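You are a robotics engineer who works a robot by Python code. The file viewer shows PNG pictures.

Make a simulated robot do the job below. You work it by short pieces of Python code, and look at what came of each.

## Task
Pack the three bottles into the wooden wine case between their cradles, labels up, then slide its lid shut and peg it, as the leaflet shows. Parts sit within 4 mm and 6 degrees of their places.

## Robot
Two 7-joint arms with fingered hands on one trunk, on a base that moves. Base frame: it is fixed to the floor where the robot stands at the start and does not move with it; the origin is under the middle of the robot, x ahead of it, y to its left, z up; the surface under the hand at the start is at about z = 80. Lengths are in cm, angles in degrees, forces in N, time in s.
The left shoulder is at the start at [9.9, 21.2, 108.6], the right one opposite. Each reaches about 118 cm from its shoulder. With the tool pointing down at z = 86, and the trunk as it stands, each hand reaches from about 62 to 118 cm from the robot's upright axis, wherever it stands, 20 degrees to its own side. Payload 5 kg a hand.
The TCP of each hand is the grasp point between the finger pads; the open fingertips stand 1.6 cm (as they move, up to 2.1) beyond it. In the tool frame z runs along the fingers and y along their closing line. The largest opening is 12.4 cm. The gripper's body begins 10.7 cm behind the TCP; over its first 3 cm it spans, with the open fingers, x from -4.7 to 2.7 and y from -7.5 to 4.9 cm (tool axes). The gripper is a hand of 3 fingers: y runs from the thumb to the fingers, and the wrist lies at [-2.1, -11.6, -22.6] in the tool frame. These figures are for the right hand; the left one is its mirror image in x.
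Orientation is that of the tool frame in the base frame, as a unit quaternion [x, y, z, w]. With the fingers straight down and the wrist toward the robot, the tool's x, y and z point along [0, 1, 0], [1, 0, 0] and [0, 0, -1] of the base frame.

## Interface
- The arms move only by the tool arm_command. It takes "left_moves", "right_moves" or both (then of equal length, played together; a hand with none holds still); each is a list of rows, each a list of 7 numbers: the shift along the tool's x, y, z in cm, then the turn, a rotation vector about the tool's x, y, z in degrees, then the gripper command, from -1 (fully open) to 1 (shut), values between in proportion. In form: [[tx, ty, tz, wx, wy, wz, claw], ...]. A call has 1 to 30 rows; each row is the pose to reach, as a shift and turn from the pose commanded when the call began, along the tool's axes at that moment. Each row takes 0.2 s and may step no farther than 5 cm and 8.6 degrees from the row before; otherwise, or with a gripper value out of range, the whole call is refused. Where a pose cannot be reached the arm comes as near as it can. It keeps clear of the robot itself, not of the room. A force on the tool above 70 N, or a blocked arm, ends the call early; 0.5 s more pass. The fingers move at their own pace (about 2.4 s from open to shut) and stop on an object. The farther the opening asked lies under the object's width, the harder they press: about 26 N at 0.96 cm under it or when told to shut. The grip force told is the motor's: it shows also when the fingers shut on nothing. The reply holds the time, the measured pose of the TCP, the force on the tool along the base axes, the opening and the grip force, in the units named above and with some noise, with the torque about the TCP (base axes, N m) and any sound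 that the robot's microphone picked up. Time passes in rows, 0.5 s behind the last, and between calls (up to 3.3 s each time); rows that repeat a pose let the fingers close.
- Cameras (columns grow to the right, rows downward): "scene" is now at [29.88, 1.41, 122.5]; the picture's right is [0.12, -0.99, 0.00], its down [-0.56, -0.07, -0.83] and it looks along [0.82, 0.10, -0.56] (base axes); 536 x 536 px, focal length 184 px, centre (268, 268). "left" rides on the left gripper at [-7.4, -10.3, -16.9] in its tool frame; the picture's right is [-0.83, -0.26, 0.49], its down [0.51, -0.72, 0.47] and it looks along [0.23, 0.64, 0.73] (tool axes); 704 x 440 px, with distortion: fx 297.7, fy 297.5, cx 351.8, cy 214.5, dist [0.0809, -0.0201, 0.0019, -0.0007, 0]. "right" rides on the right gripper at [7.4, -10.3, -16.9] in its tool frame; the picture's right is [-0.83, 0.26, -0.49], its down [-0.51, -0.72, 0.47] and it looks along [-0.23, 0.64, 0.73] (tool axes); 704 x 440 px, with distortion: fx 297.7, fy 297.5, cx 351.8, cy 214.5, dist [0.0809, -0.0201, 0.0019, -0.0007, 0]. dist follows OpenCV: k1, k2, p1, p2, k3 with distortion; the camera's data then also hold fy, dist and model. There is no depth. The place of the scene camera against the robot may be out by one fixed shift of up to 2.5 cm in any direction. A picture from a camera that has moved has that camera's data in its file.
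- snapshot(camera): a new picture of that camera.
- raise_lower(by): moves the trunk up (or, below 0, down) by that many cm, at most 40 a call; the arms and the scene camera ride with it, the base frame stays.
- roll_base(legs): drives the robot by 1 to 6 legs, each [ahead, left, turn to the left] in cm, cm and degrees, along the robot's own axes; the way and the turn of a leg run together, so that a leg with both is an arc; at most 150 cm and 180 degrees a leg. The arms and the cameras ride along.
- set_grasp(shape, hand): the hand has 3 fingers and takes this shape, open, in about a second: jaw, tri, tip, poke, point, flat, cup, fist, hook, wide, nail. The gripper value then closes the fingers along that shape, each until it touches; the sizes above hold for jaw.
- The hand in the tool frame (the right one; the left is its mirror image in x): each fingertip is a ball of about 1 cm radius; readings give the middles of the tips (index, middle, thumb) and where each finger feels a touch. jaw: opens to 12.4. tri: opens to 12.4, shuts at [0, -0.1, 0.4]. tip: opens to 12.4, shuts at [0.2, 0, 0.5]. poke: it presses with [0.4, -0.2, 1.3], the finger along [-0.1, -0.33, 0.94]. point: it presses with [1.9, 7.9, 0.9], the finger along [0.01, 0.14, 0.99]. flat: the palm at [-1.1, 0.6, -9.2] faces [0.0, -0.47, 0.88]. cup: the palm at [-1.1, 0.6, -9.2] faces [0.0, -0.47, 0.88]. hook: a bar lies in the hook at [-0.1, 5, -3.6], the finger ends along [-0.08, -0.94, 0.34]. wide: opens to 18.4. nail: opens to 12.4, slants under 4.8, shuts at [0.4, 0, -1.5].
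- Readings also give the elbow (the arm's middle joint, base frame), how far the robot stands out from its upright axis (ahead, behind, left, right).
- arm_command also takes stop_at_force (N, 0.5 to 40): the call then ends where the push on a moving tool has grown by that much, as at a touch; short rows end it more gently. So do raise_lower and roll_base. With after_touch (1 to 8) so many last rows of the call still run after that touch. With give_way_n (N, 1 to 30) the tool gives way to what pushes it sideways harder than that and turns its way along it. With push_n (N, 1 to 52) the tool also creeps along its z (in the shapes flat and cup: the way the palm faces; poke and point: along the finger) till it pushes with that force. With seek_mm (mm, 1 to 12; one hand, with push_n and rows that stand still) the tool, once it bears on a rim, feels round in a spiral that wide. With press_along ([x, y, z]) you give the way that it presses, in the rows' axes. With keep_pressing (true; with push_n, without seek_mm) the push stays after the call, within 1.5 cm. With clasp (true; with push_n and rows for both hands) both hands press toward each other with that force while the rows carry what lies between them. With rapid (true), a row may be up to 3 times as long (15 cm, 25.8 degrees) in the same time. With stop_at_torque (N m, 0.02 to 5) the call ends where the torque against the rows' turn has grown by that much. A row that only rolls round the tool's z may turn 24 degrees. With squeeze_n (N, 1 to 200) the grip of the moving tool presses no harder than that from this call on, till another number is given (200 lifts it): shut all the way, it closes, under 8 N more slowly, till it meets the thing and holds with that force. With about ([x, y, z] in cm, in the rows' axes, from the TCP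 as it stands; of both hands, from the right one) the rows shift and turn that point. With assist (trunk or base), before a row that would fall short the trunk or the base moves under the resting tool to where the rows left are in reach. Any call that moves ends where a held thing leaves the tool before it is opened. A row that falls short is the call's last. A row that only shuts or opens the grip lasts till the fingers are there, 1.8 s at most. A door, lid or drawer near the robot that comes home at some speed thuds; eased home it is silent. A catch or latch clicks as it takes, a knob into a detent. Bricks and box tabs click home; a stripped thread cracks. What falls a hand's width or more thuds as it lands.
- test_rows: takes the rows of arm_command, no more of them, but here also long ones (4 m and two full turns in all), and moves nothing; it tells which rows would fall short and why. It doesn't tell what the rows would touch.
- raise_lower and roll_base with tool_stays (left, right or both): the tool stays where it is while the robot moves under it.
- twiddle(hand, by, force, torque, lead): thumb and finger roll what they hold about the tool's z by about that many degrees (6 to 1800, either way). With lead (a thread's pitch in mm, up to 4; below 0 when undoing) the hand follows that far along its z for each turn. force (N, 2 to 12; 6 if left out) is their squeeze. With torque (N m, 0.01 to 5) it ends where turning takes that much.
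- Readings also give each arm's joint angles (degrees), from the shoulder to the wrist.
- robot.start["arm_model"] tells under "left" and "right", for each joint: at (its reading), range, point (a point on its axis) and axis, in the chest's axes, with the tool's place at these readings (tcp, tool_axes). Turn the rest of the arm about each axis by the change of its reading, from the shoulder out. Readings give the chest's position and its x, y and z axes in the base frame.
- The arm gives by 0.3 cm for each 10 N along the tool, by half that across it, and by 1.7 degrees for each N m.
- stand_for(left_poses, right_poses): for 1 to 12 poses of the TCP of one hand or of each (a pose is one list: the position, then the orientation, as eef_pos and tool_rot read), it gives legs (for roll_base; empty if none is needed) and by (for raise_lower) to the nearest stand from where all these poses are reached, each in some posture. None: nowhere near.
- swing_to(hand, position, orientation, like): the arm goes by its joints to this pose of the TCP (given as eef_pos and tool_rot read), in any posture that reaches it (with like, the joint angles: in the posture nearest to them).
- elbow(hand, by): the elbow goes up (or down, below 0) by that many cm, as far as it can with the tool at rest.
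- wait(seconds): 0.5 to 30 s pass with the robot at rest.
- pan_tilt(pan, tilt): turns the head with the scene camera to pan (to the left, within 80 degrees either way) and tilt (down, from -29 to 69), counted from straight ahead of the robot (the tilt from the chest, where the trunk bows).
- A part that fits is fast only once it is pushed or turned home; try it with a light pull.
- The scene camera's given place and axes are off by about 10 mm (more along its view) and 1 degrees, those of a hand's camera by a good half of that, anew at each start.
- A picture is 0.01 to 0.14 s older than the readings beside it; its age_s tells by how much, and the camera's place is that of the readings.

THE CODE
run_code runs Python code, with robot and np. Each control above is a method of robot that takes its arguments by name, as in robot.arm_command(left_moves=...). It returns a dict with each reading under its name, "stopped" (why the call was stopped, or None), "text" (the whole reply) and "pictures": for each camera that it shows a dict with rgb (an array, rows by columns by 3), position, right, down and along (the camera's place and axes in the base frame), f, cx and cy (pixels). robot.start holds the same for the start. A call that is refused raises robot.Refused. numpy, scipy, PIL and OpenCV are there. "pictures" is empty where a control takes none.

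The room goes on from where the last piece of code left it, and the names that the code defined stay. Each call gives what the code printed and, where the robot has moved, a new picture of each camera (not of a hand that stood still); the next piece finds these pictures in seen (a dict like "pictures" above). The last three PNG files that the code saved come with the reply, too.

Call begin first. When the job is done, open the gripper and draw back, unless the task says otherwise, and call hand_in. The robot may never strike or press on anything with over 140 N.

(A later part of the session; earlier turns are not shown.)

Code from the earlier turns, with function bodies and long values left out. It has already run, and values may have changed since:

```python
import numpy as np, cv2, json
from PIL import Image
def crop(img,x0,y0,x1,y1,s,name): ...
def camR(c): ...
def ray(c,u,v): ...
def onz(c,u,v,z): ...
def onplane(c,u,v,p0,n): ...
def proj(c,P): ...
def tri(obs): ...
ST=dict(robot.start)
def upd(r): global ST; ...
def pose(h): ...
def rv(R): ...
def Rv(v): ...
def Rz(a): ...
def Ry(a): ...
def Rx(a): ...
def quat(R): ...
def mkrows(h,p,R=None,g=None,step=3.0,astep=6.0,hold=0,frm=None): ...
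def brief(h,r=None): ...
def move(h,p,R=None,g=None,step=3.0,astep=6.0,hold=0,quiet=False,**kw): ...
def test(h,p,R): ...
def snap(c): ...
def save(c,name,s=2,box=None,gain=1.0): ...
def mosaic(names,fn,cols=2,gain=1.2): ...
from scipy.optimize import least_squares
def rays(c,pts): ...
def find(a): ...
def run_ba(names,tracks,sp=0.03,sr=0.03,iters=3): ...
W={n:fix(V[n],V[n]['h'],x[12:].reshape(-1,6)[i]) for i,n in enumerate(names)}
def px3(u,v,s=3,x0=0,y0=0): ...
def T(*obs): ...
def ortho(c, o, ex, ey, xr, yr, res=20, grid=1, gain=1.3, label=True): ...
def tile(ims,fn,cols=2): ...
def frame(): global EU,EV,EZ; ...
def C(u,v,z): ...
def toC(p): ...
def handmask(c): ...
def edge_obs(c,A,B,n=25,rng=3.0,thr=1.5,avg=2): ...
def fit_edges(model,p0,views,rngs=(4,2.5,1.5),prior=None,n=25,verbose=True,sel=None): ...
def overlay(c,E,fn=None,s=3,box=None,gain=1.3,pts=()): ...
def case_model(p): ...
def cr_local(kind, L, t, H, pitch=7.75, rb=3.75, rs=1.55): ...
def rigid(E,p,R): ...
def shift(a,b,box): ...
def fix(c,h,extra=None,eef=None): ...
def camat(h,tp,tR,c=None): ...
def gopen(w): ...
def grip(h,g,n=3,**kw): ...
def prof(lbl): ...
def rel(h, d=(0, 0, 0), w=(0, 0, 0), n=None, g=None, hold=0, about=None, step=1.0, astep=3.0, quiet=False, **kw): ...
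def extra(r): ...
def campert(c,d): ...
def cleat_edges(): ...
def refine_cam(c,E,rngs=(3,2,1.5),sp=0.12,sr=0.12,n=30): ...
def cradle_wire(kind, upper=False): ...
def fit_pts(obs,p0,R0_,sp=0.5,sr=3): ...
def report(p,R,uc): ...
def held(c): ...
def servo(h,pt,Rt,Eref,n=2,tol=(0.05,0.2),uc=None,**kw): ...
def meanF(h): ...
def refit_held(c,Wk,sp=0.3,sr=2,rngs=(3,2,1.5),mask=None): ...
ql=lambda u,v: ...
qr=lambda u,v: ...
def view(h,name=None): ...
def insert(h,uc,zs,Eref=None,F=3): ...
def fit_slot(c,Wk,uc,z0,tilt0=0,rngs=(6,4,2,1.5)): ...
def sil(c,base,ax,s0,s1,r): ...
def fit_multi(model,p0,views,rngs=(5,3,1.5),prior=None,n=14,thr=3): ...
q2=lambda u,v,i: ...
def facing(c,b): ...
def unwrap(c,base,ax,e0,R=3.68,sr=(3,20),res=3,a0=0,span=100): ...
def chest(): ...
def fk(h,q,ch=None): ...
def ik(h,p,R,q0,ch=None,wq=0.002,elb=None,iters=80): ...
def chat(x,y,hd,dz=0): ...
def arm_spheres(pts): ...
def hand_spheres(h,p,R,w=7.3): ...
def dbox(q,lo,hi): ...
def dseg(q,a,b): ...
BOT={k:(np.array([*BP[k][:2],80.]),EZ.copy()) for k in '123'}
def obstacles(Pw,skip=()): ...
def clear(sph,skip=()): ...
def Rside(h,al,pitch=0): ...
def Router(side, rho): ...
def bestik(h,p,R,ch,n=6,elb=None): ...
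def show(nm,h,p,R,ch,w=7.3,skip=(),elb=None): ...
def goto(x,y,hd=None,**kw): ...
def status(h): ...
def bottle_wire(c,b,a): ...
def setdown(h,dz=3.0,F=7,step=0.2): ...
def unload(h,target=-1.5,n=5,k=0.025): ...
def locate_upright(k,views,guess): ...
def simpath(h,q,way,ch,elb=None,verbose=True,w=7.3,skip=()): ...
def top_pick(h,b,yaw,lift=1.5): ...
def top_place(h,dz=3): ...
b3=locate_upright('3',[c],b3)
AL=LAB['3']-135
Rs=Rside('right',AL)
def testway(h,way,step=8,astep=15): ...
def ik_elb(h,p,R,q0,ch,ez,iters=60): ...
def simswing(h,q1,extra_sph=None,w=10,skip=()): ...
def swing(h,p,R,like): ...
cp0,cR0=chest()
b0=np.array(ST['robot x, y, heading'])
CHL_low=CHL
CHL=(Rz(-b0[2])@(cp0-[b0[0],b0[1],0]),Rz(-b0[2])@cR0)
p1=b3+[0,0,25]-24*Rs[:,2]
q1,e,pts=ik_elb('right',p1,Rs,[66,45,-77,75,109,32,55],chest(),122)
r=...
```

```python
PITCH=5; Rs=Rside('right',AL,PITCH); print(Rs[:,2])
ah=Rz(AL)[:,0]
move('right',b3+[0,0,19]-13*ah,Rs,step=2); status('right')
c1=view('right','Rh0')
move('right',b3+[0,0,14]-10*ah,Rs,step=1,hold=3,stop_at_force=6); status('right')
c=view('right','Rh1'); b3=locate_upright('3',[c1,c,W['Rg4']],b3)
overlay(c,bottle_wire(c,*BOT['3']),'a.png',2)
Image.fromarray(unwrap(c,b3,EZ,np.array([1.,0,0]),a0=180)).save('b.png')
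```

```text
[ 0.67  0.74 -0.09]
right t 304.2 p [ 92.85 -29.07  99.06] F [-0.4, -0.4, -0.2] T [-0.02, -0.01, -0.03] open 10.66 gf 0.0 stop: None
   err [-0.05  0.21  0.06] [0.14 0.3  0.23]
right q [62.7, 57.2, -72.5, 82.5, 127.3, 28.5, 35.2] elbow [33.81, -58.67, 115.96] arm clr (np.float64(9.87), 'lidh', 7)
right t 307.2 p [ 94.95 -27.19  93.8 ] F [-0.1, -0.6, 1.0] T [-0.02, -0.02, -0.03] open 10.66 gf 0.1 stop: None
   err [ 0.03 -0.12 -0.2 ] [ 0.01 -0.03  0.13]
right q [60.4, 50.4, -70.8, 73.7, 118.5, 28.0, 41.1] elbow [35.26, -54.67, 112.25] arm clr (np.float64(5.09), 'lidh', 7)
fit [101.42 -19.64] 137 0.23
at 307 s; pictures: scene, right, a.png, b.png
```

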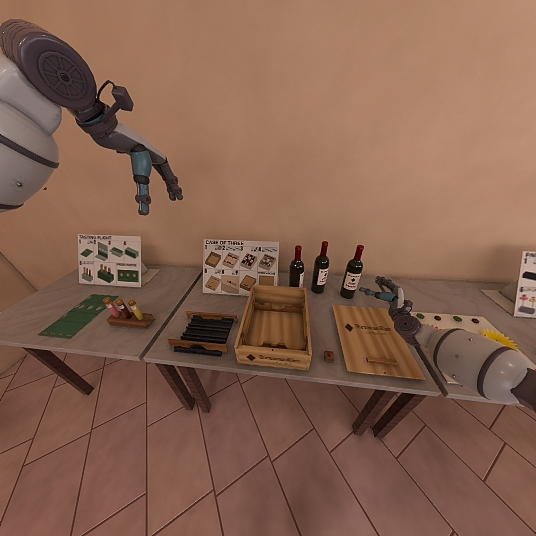

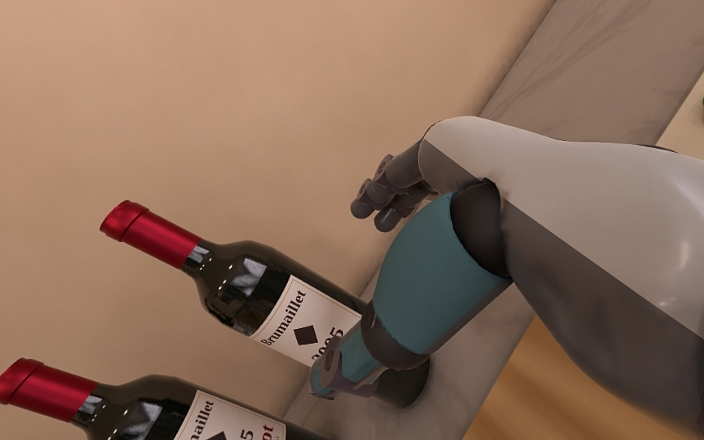

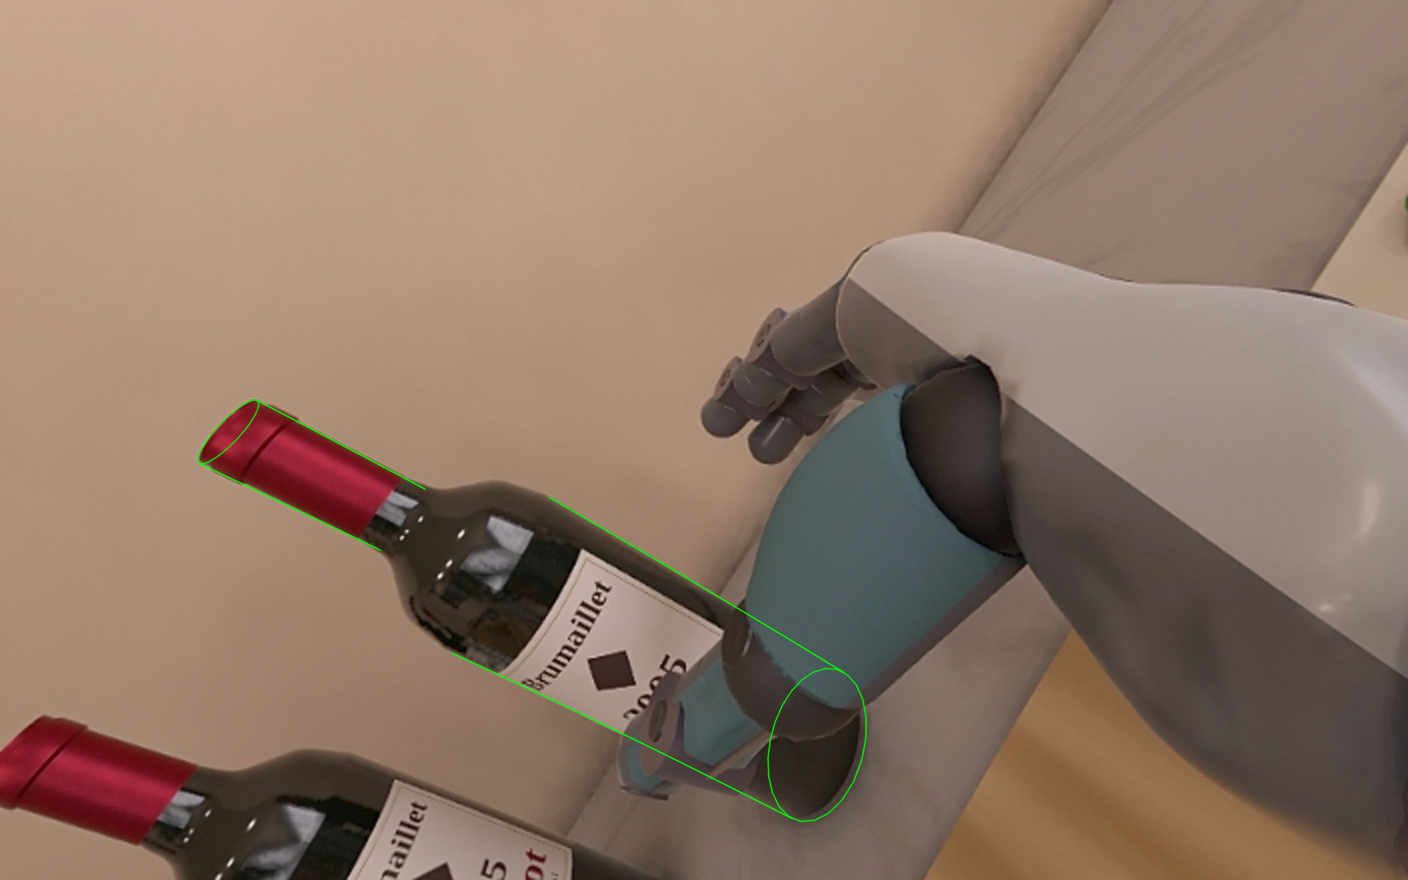

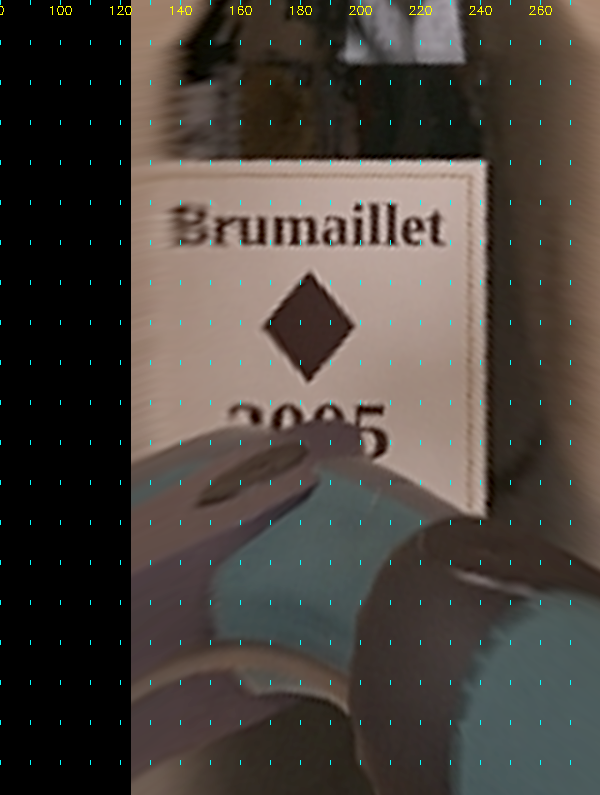

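```python
pg=b3+[0,0,12]-1.1*Rs[:,2]
r=move('right',pg-4*ah,Rs,step=1,stop_at_force=4); status('right')
r=move('right',pg,Rs,step=0.6,hold=3,stop_at_force=3); status('right')
c=view('right','Rh2')
bm=lambda p,c:sil(c,np.array([p[0],p[1],80]),EZ,15.5,18.3,3.63)+sil(c,np.array([p[0],p[1],80]),EZ,24,28,1.41)
pb=fit_multi(bm,b3[:2],[c],prior=[.2,.2]); print('axis in tool',c['tR'].T@(np.array([*pb,92])-c['tp']),ST['right_fingertips'])
_=overlay(c,bottle_wire(c,np.array([*pb,80]),EZ),'a.png',2)
```

```text
right t 309.8 p [ 97.97 -23.44  92.23] F [0.7, -0.4, -0.8] T [0.01, -0.04, 0.04] open 10.66 gf 0.1 stop: None
   err [-0.02 -0.03  0.13] [-0.01 -0.22 -0.29]
right q [62.1, 43.9, -71.6, 66.3, 116.8, 27.7, 42.0] elbow [37.89, -50.25, 110.21] arm clr (np.float64(3.77), 'lid', 7)
right t 312.1 p [100.56 -20.54  92.05] F [0.0, -0.4, 0.0] T [-0.01, 0.0, -0.03] open 10.66 gf 0.1 stop: None
   err [-0.12 -0.09 -0.05] [-0.13 -0.1   0.14]
right q [64.8, 39.3, -72.6, 60.5, 115.2, 26.4, 43.7] elbow [40.38, -46.87, 110.26] arm clr (np.float64(3.71), 'lid', 7)
fit [101.31 -19.73] 57 0.17
axis in tool [ 0.03 -0.03  1.13] [[1.18, 6.18, 0.51], [-1.19, 6.17, 0.55], [-0.01, -6.36, 0.41]]
at 312 s; pictures: scene, right, a.png
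```

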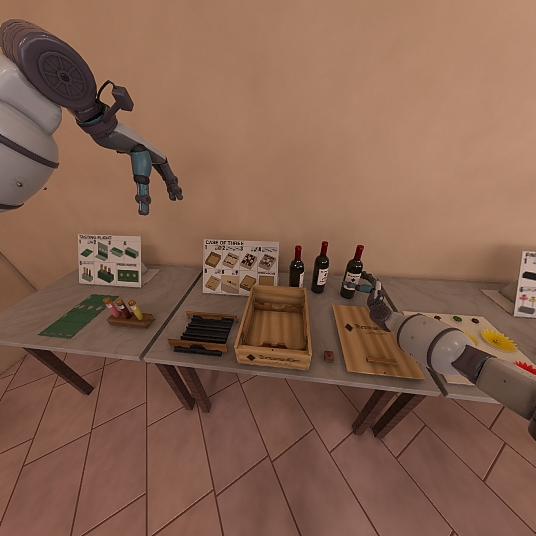

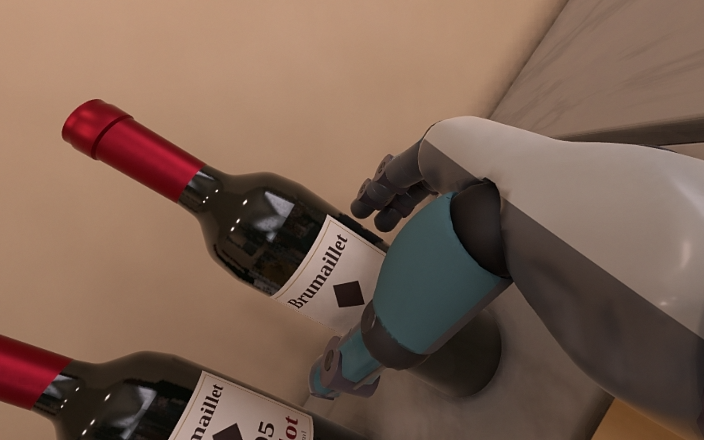

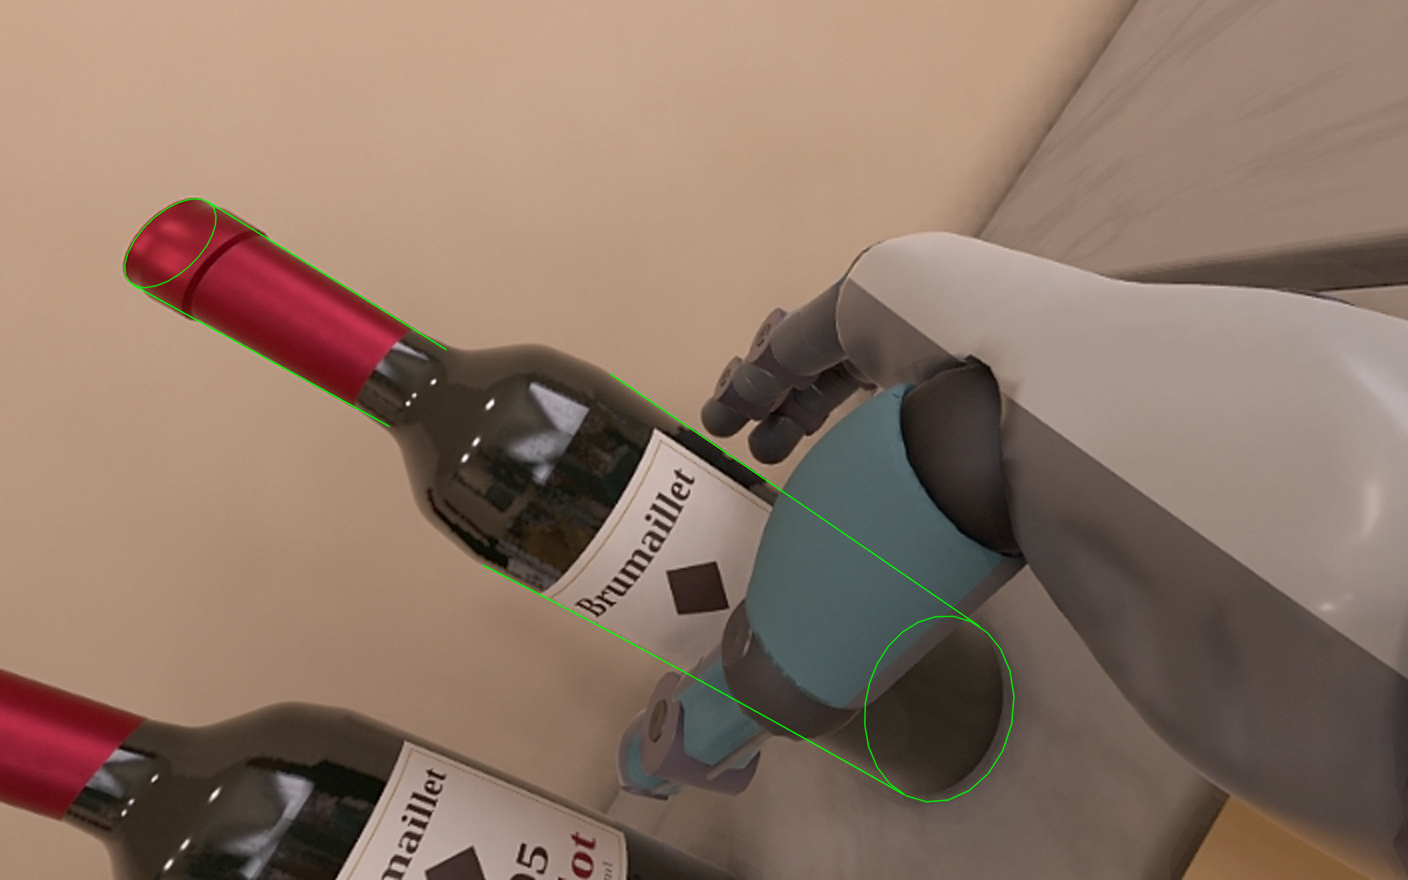

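```python
# bottle frame: z along the axis from the base, x toward the label's middle
def bframe(a,lab): 
    a=a/np.linalg.norm(a); l=lab-(lab@a)*a; l/=np.linalg.norm(l); return np.array([l,np.cross(a,l),a]).T
def cyl(b,R,ang,s,r=3.66): return b+R@np.array([r*np.cos(np.radians(ang)),r*np.sin(np.radians(ang)),s])
DS,DH,DA=13.0,1.22,15.3
def label_edges(c,b,R):
    E=[]; D=[(0,DS+DH),(DA,DS),(0,DS-DH),(-DA,DS)]
    L=[(D[i],D[(i+1)%4]) for i in range(4)]+[((a,16.6),(a+12,16.6)) for a in range(-54,54,12)]+[((a,6.65),(a+12,6.65)) for a in range(-54,54,12)]+[((59.5,7),(59.5,16.3)),((-59.5,7),(-59.5,16.3))]
    for A,B in L: E.append((cyl(b,R,*A),cyl(b,R,*B)))
    return E
r=grip('right',gopen(8.2),2); r=grip('right',1,9,squeeze_n=200); brief('right',r); extra(r)
cA=view('right','Rh3')
r=rel('right',[0,0,1.8],step=0.3,hold=5); extra(r)
c=view('right','Rh4')
bb=np.array([*pb,80.]); Rb=bframe(EZ,Rz(183)[:,0])
overlay(cA,bottle_wire(cA,bb,EZ)+label_edges(cA,bb,Rb),'a.png',2.5,(30,60,530,420))
HELD=dict(p=W['Rh2']['tR'].T@(bb-W['Rh2']['tp']),R=W['Rh2']['tR'].T@Rb)
b_,R_=held(c); _=overlay(c,bottle_wire(c,b_,R_[:,2])+label_edges(c,b_,R_),'b.png',2.5,(30,60,530,420))
```

```text
right t 316.4 p [100.56 -20.51  92.03] F [-0.9, -0.1, 0.3] T [0.01, 0.02, 0.04] open 6.46 gf 25.7 stop: None
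  | left_mean force: [-0.04, 0.0, -0.09]
  | left_fingertips: [[-1.23, 7.1, 0.43], [1.22, 7.23, 0.52], [-0.03, -7.3, 0.22]]
  | right_mean force: [0.06, -0.01, 0.21]
  | right_fingertips: [[1.27, 4.47, 0.48], [-1.35, 4.46, 0.42], [0.05, -4.13, 0.4]]
  | right_touch: [[1.23, 3.79, 0.48], [-1.21, 3.7, 0.75], [0.02, -3.4, 0.49]]
right t 319.5 p [100.75 -20.47  93.73] F [-0.4, -0.8, -12.2] T [-0.08, 0.09, 0.01] open 6.38 gf 26.0 stop: None
  | left_mean force: [0.11, -0.21, 0.03]
  | left_fingertips: [[-1.23, 7.1, 0.43], [1.22, 7.23, 0.52], [-0.03, -7.3, 0.22]]
  | right_mean force: [-0.03, -0.14, -11.91]
  | right_fingertips: [[1.11, 4.54, 0.49], [-1.35, 4.46, 0.42], [-0.1, -4.2, 0.41]]
  | right_touch: [[1.13, 3.85, 0.59], [-1.27, 3.78, 0.74], [-0.1, -3.39, 0.52]]
at 320 s; pictures: scene, right, a.png, b.png
```

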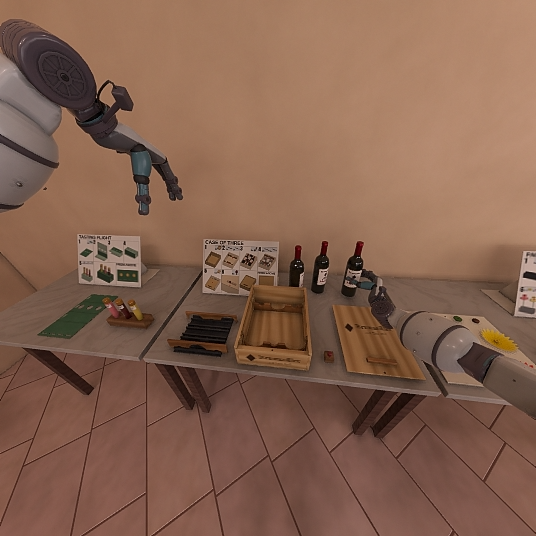

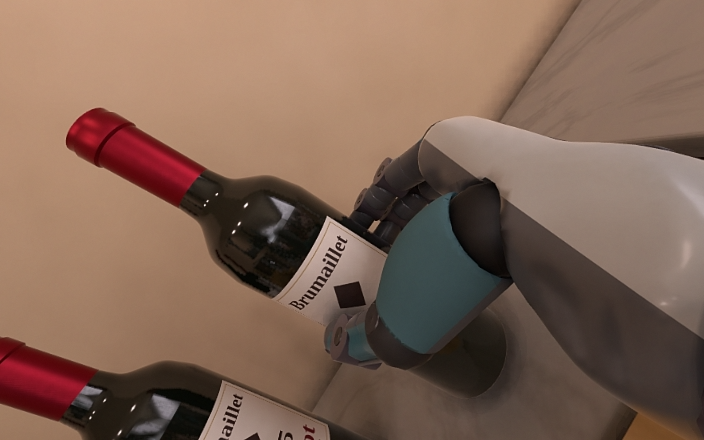

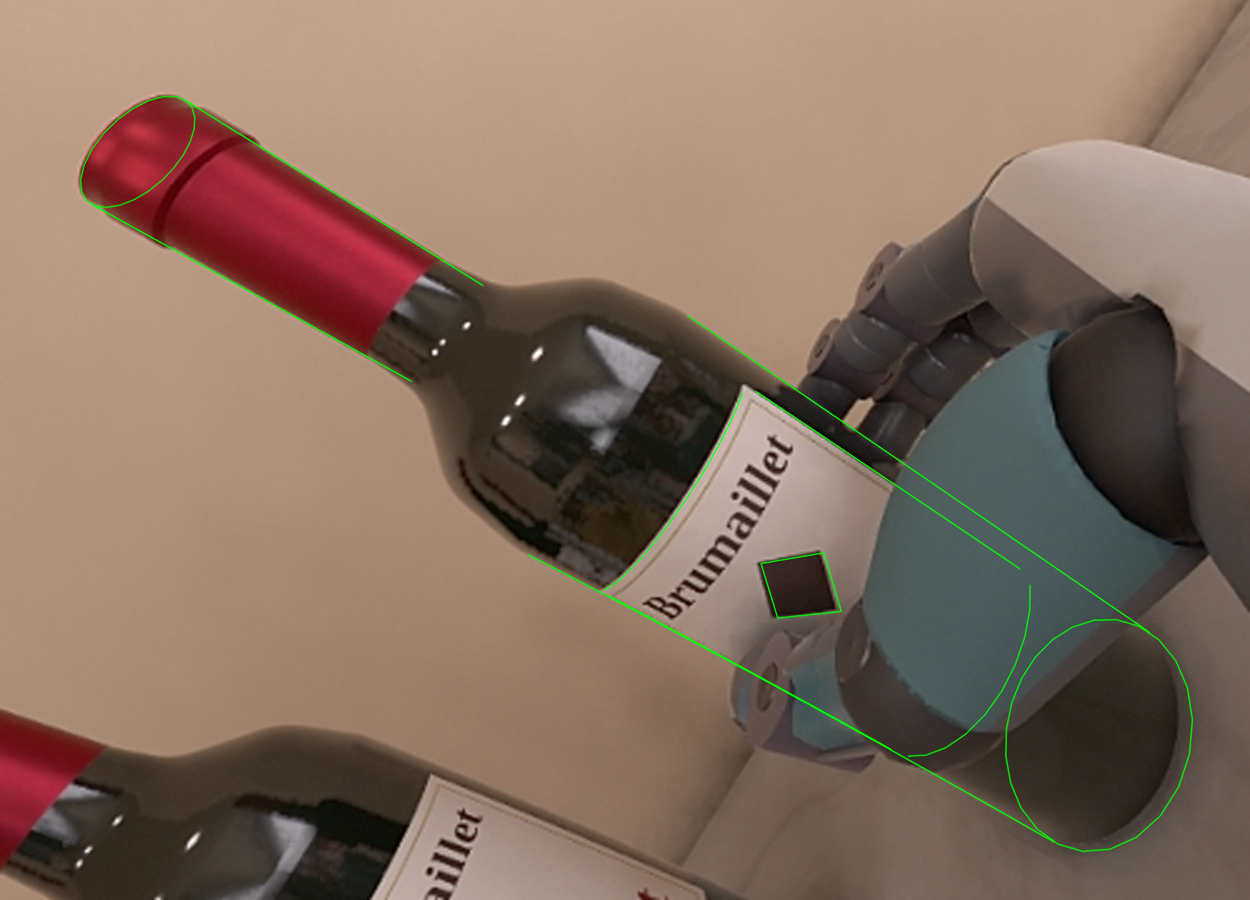

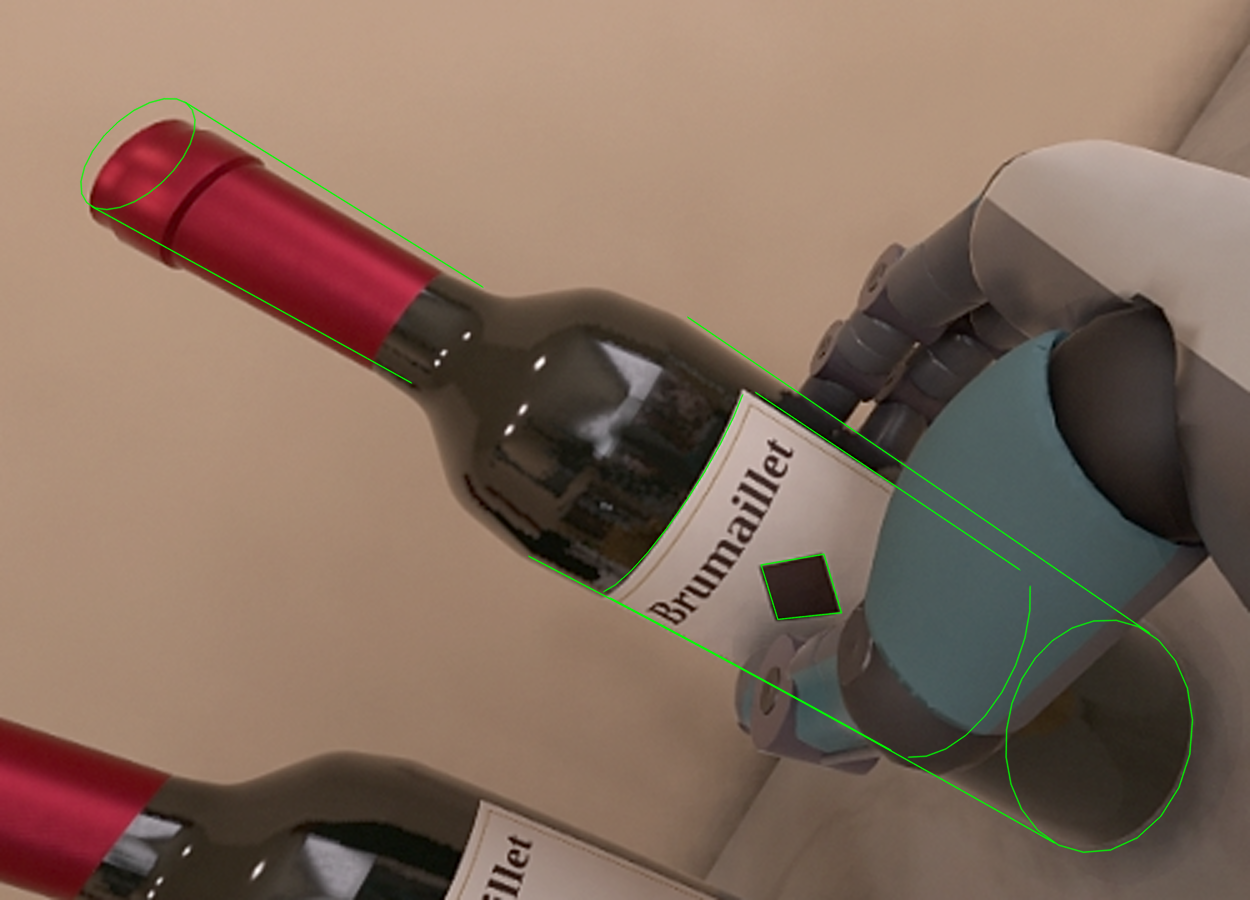

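```python
mRb=np.full((440,704),255,np.uint8); cv2.fillPoly(mRb,[np.array([[704,140],[560,128],[440,110],[410,135],[372,160],[346,205],[352,228],[383,250],[372,300],[360,305],[333,310],[318,340],[322,365],[350,372],[420,376],[435,358],[510,295],[600,400],[680,440],[704,440]])],0)
mLb=np.minimum(mRb[:,::-1],np.roll(mRb[:,::-1],-8,0)).copy()
def bottle_model(c,b,R,lo=15.0):
    a=R[:,2]; E=sil(c,b,a,lo,18.3,3.63)+sil(c,b,a,24.2,28,1.41)
    for A,B in label_edges(c,b,R):
        m=(A+B)/2; n=m-b-((m-b)@a)*a; n/=np.linalg.norm(n); d=c['position']-m
        E.append((A,B))
    return E
def fit_bottle(views,b0,R0_,sp=0.5,sr=3,rngs=(6,4,2,1.5),lo=15.0,extra_s=None):
    d=np.zeros(6); ctr=b0+12*R0_[:,2]
    def P_(q): R=Rv(q[3:])@R0_; return ctr+q[:3]-12*R[:,2],R
    for rng in rngs:
        obs=[]; b,R=P_(d)
        for c in views:
            for ei,(A,B) in enumerate(bottle_model(c,b,R,lo)):
                if ei>=4:
                    m=(A+B)/2; n=m-b-((m-b)@R[:,2])*R[:,2]; v=c['position']-m
                    if n@v/np.linalg.norm(n)/np.linalg.norm(v)<0.3: continue
                o=edge_obs(c,A,B,int(np.clip(np.linalg.norm(B-A)*3,2,12)),rng if ei<4 else min(rng,4),thr=3 if ei<4 else 8,avg=1)
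                if o: obs.append((c,ei,np.array([a[0] for a in o]),np.array([a[1] for a in o]),np.array([a[2] for a in o])))
        def f(q):
            b,R=P_(q); Ms={id(c):bottle_model(c,b,R,lo) for c in views}
            e=np.concatenate([np.sum((np.atleast_2d(proj(c,Ms[id(c)][ei][0]+(Ms[id(c)][ei][1]-Ms[id(c)][ei][0])*t[:,None]))-uv)*nr,1) for c,ei,t,uv,nr in obs])
            e=np.sign(e)*0.7*np.sqrt(np.log1p((e/0.7)**2))
            return np.r_[e/0.7,q[:3]/sp,q[3:]/sr]
        res=least_squares(f,d); d=res.x
    print('bottle fit d',d,len(res.fun),np.median(np.abs(res.fun*0.7)).round(2)); return P_(d)
def refit_bottle(h,fn=None,**kw):
    global HELD
    c=view(h); c['mask']=mRb if h=='right' else mLb
    b,R=fit_bottle([c],*held(c),**kw); HELD=dict(p=c['tR'].T@(b-c['tp']),R=c['tR'].T@R)
    print('  in tool: s12 point',HELD['p']+12*HELD['R'][:,2],'axis',np.degrees(HELD['R'][:,2]),'label ang %.1f'%np.degrees(np.arctan2(-HELD['R'][1,0],-HELD['R'][2,0])))
    if fn: overlay(c,bottle_wire(c,b,R[:,2])+label_edges(c,b,R),fn,2)
    return c
print(HELD['p']+12*HELD['R'][:,2],np.degrees(HELD['R'][:,2]))
c=refit_bottle('right','a.png')
RBo=bframe(EU,EZ)
Rf=RBo@HELD['R'].T; print(rv(Rf@Router(1,45).T))
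p0,R0_=pose('right'); pm=np.array([80,-22,108.]); pn=C(13.5,0,106)
way=[(p0+[0,0,6],R0_),(pm,R0_),(pn,Rf),(C(13.5,7,88),Rf)]
testway('right',way); q=simpath('right',ST['right_joint angles'],way,chest(),skip=('b3',))
```

```text
[ 0.03 -0.03  1.13] [57.08  0.1  -5.01]
bottle fit d [ 0.01  0.02 -0.07 -1.13  0.75  0.02] 81 0.14
  in tool: s12 point [-0.04 -0.03  1.15] axis [57.18 -0.1  -3.67] label ang 44.9
[-0.53  2.62  2.52]
13 rows: right hand would fall short: row 5, 6, 7, 8, 9, 10, 11, 12, 13 (row 5: joint 5 at its end (1 is at the shoulder); short by 1.8 cm and 4.0 degrees; another posture of the arm reaches the last pose; with assist the robot looks for a place from which the rows are in reach)
right fingertips at the last pose, as now bent (base frame): [[67.6, 16.5, 84.5], [65.3, 16.0, 84.8], [65.6, 22.3, 90.8]]
   q [ 68.  44. -72.  70. 133.  26.  27.] min margin 31 err 0.00 armclr 8.46 ('lid', 7) elbow [ 40. -50. 114.]
   q [ 68.  68. -80. 112. 147.  46.  16.] min margin 17 err 0.00 armclr 12.62 ('lidh', 7) elbow [ 30. -64. 122.]
   q [ 113.   27. -106.   94.  103.  -71.  151.] min margin 0 err 21.13 armclr 21.96 ('lidh', 8) elbow [ 52. -36. 140.]
   q [  94.   18. -102.   83.   88.  -67.  153.] min margin 19 err 0.00 armclr 15.02 ('caseR', 8) elbow [ 53. -29. 125.]
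at 320 s; pictures: scene, a.png
```

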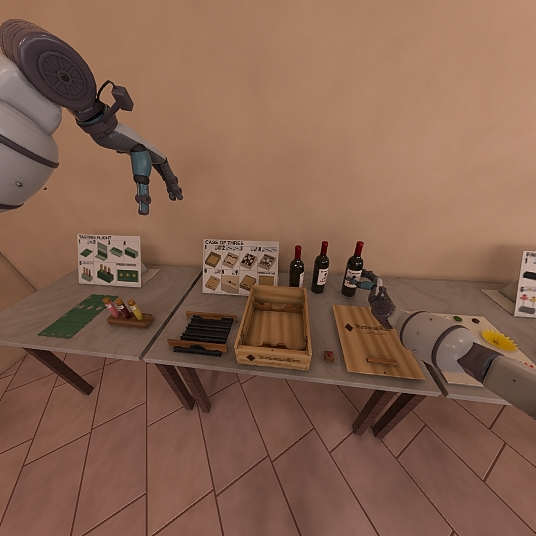

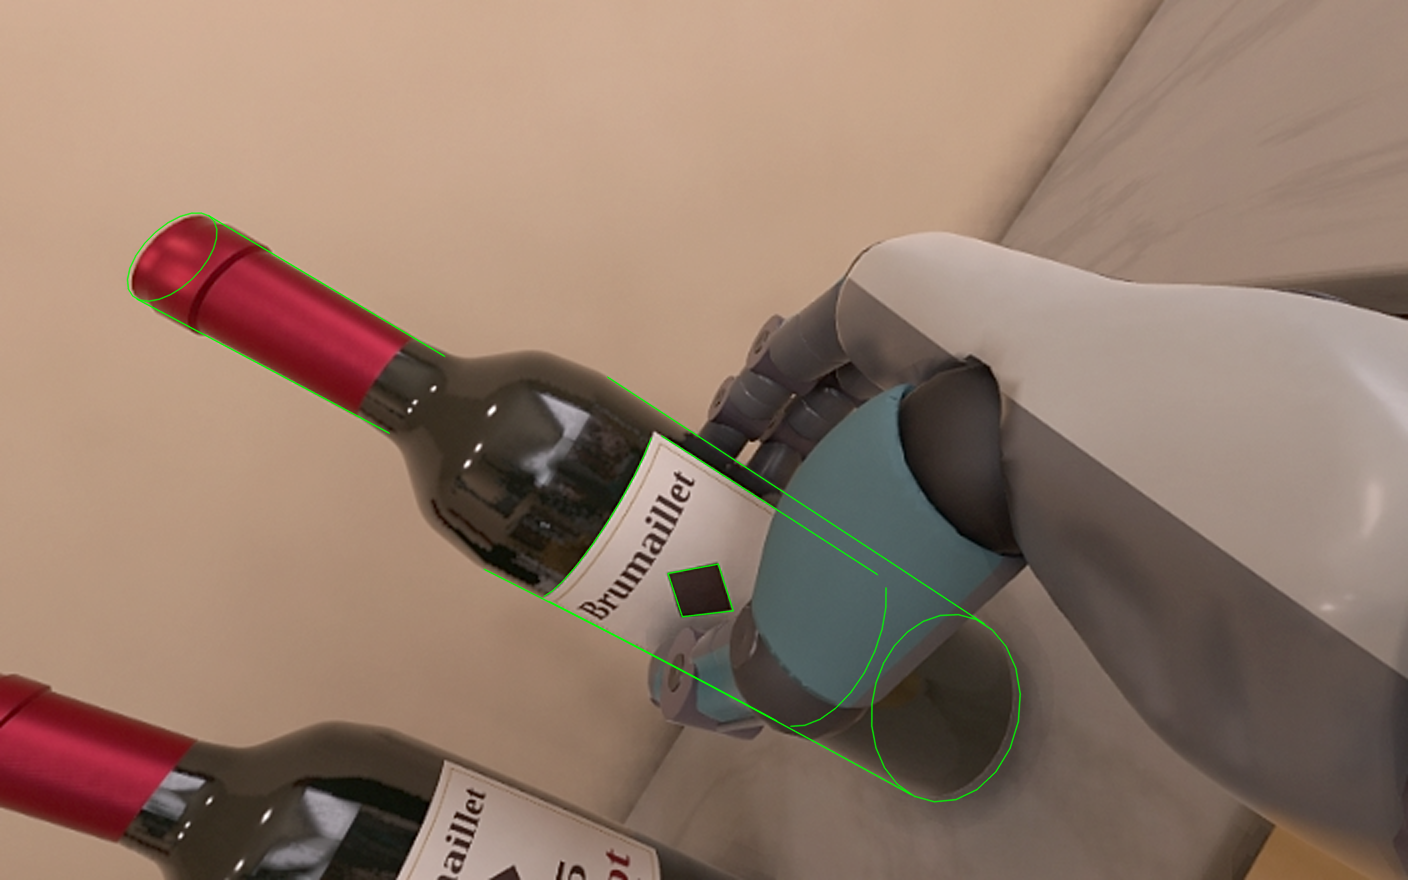

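```python
pm=np.array([76,-20,106.])
for yw in(40,55):
    R1=Rz(yw)@R0_; R2=Rz(yw)@Rf
    way=[(p0+[0,0,6],R0_),(np.array([84,-24,104.]),Rz(yw*0.6)@R0_),(pm,R1),(np.array([70,-10,104.]),R2),(C(13.5,2,102),Rf),(C(13.5,7,88),Rf)]
    testway('right',way,12,15); q=simpath('right',ST['right_joint angles'],way,chest(),skip=('b3',))
```

```text
16 rows: every row is in reach
right fingertips at the last pose, as now bent (base frame): [[67.6, 16.5, 84.5], [65.3, 16.0, 84.8], [65.6, 22.3, 90.8]]
   q [ 68.  44. -72.  70. 133.  26.  27.] min margin 31 err 0.00 armclr 8.46 ('lid', 7) elbow [ 40. -50. 114.]
   q [ 60.  65. -68.  91.  71.  14.  87.] min margin 41 err 0.02 armclr 12.2 ('lidh', 7) elbow [ 30. -63. 119.]
   q [ 76.  69. -89.  96.  44.  23. 116.] min margin 48 err 0.01 armclr 16.23 ('lidh', 8) elbow [ 30. -64. 125.]
   q [ 110.   44. -105.   90.  102.  -81.   92.] min margin 0 err 10.89 armclr 20.14 ('lidh', 8) elbow [ 47. -49. 137.]
   q [104.  26. -99.  92.  95. -75. 153.] min margin 19 err 0.02 armclr 22.57 ('b1', 8) elbow [ 53. -35. 133.]
   q [ 92.  19. -98.  83.  85. -70. 152.] min margin 19 err 0.00 armclr 15.02 ('caseR', 8) elbow [ 52. -29. 123.]
18 rows: every row is in reach
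right fingertips at the last pose, as now bent (base frame): [[67.6, 16.5, 84.5], [65.3, 16.0, 84.8], [65.6, 22.3, 90.8]]
   q [ 68.  44. -72.  70. 133.  26.  27.] min margin 31 err 0.00 armclr 8.46 ('lid', 7) elbow [ 40. -50. 114.]
   q [ 78.  64. -91.  84.  49.  25. 115.] min margin 51 err 0.01 armclr 12.5 ('lidh', 7) elbow [ 33. -62. 124.]
   q [  91.   64. -106.   85.   27.   41.  136.] min margin 36 err 0.01 armclr 17.11 ('lid', 7) elbow [ 35. -62. 128.]
   q [ 151.   14. -147.  102.    7.   36.  172.] min margin 0 err 41.70 armclr 20.87 ('lidh', 8) elbow [ 41. -28. 166.]
   q [ 113.   24. -111.   92.  103.  -67.  151.] min margin 0 err 44.44 armclr 21.98 ('b1', 8) elbow [ 53. -33. 139.]
   q [  97.   18. -106.   83.   91.  -65.  153.] min margin 19 err 0.00 armclr 15.02 ('caseR', 8) elbow [ 53. -28. 127.]
at 320 s; pictures: scene
```

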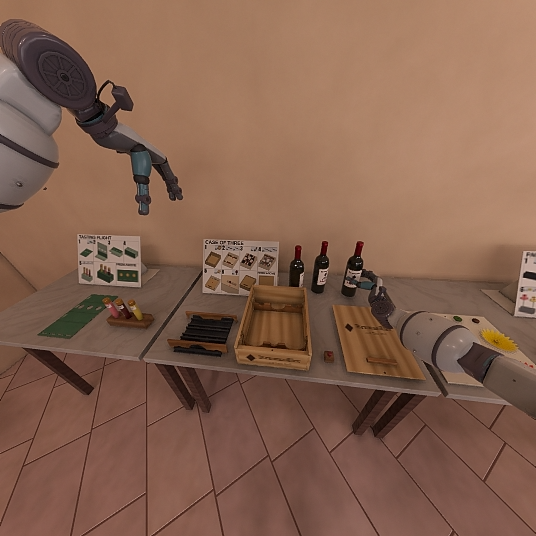

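```python
r=rel('right',[0,0,5],step=1)
r=move('right',[84,-23,103],Rz(20)@R0_,step=1.5,astep=3,hold=3); status('right'); print(meanF('right'))
c=refit_bottle('right')
def bsph():
    return [(HELD['p']+s*HELD['R'][:,2],r) for s,r in((1.5,4),(6,3.7),(12,3.7),(18,3.7),(24,1.6),(29,1.6))]
del BOT['3']
q0=np.array(ST['right_joint angles'])
for q6 in(0,-20,-40):
    q1=q0.copy(); q1[5]=q6; p,R,pts,_=fk('right',q1); print(q6,p,'axis',R@HELD['R'][:,2])
```

```text
right t 321.1 p [100.71 -20.51  98.62] F [0.4, -0.5, -12.8] T [-0.09, 0.11, 0.01] open 6.38 gf 25.8 stop: None
right t 324.5 p [ 84.03 -22.94 103.16] F [-0.1, -0.7, -12.0] T [-0.11, 0.06, -0.01] open 6.32 gf 26.2 stop: None
   err [0.03 0.06 0.16] [ 0.17 -0.13 -0.08]
right q [57.8, 63.5, -66.1, 93.2, 96.8, 15.3, 60.2] elbow [29.52, -62.39, 117.89] arm clr (np.float64(13.89), 'lidh', 7)
[-0.29, -0.09, -12.05]
bottle fit d [ 0.02  0.07 -0.1  -3.87  2.35  0.98] 86 0.2
  in tool: s12 point [-0.13 -0.04  1.23] axis [57.29  0.55  0.8 ] label ang 43.8
0 [ 81.39 -21.12  97.4 ] axis [0.23 0.22 0.95]
-20 [ 75.93 -20.29  90.72] axis [0.43 0.41 0.81]
-40 [ 68.87 -21.32  85.78] axis [0.54 0.59 0.6 ]
at 324 s; pictures: scene, right
```

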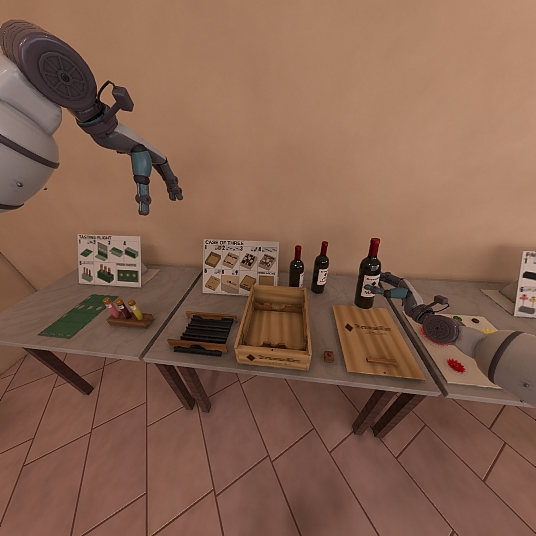

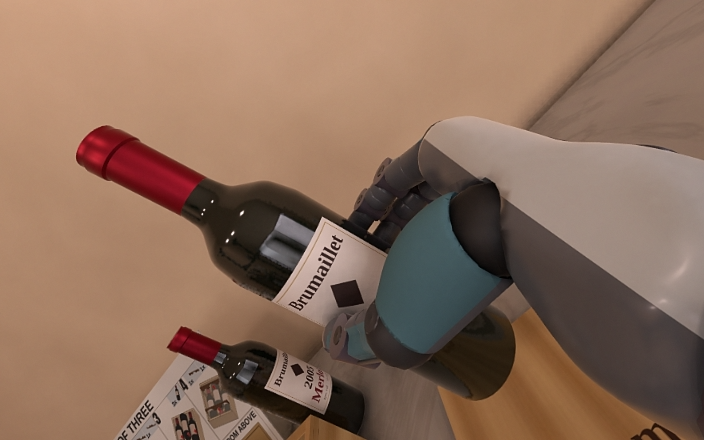

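```python
r=upd(robot.wait(seconds=1.0)); extra(r); brief('right')
c=refit_bottle('right','a.png')
```

```text
| left_mean force: [0.18, 0.08, -0.32]
  | left_fingertips: [[-1.23, 7.1, 0.43], [1.22, 7.23, 0.52], [-0.03, -7.3, 0.22]]
  | right_mean force: [-0.13, 0.26, -12.06]
  | right_fingertips: [[1.1, 4.41, 0.51], [-1.39, 4.42, 0.38], [-0.12, -4.06, 0.31]]
  | right_touch: [[1.12, 3.78, 0.69], [-1.41, 3.78, 0.62], [-0.01, -3.44, 0.43]]
right t 325.5 p [ 84.05 -22.93 103.12] F [-0.2, -1.0, -11.7] T [-0.16, 0.06, 0.02] open 6.32 gf 25.7 stop: None
bottle fit d [-0.01 -0.   -0.02 -0.35  0.18  0.06] 86 0.18
  in tool: s12 point [-0.15 -0.05  1.23] axis [57.28  0.58  1.19] label ang 43.8
at 325 s; pictures: scene, a.png
```

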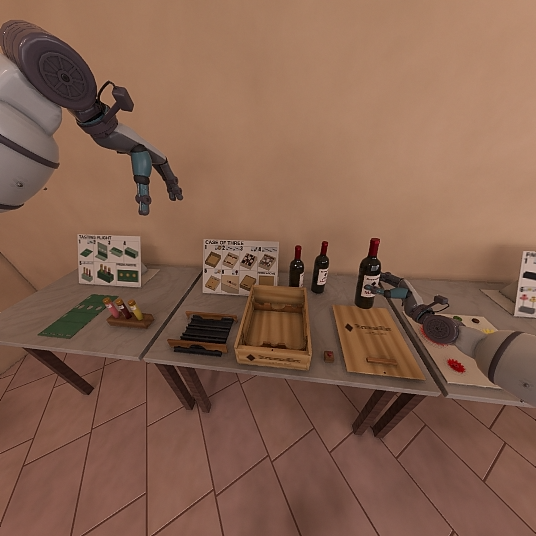

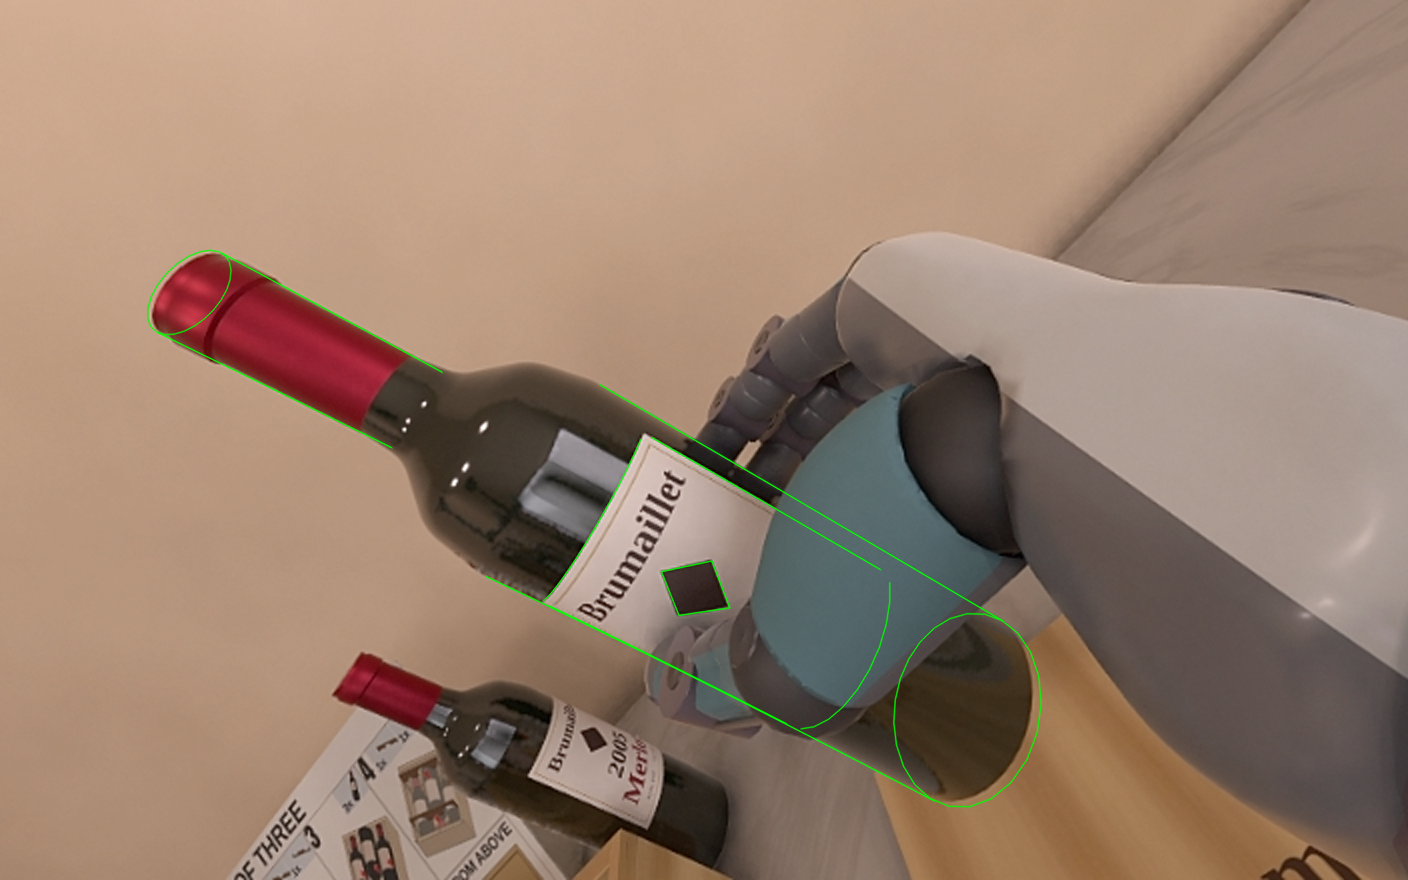

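```python
q1=q0.copy(); q1[5]=-35; _,R1,_,_=fk('right',q1); p1=np.array([76,-20,103.])
q1,e,pts=ik_elb('right',p1,R1,q1,chest(),122); print(np.round(q1),e,R1@HELD['R'][:,2])
for s in np.linspace(0,1,5): print(fk('right',q0+(q1-q0)*s)[0])
if simswing('right',q1,bsph(),7)>4:
    r=swing('right',p1,R1,q1); extra(r)
    c=refit_bottle('right','a.png')
```

```text
[ 69.  64. -61.  95.  97. -49.  68.] 0.0013249275735073745 [0.52 0.55 0.65]
[ 84.09 -22.94 103.16]
[ 83.38 -20.67 102.63]
[ 81.68 -19.37 102.32]
[ 79.15 -19.14 102.4 ]
[ 76. -20. 103.]
swing clearance (np.float64(5.93), 'lid', 29, np.float64(0.25)) tcp zmin 102.3
right t 328.1 p [ 76.12 -20.   103.02] F [0.3, 0.7, -11.5] T [-0.07, -0.06, 0.01] open 6.28 gf 26.4 stop: None
right q [68.0, 63.5, -59.4, 94.9, 96.2, -50.0, 68.2] elbow [32.25, -62.19, 121.51] arm clr (np.float64(26.76), 'lidh', 8)
   err [0.12 0.   0.02] [ 0.11 -0.02  0.11]
  | left_fingertips: [[-1.23, 7.1, 0.43], [1.22, 7.23, 0.52], [-0.03, -7.3, 0.22]]
  | right_fingertips: [[1.16, 4.5, 0.53], [-1.33, 4.48, 0.55], [0.03, -4.02, 0.28]]
  | right_touch: [[1.08, 3.83, 0.69], [-1.34, 3.85, 0.65], [0.05, -3.16, 0.44]]
bottle fit d [ 0.12  0.14 -0.13  1.2  -0.31 -0.23] 86 0.2
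  in tool: s12 point [-0.1   0.11  1.39] axis [57.3   0.18  0.04] label ang 43.5
at 328 s; pictures: scene, right, a.png
```

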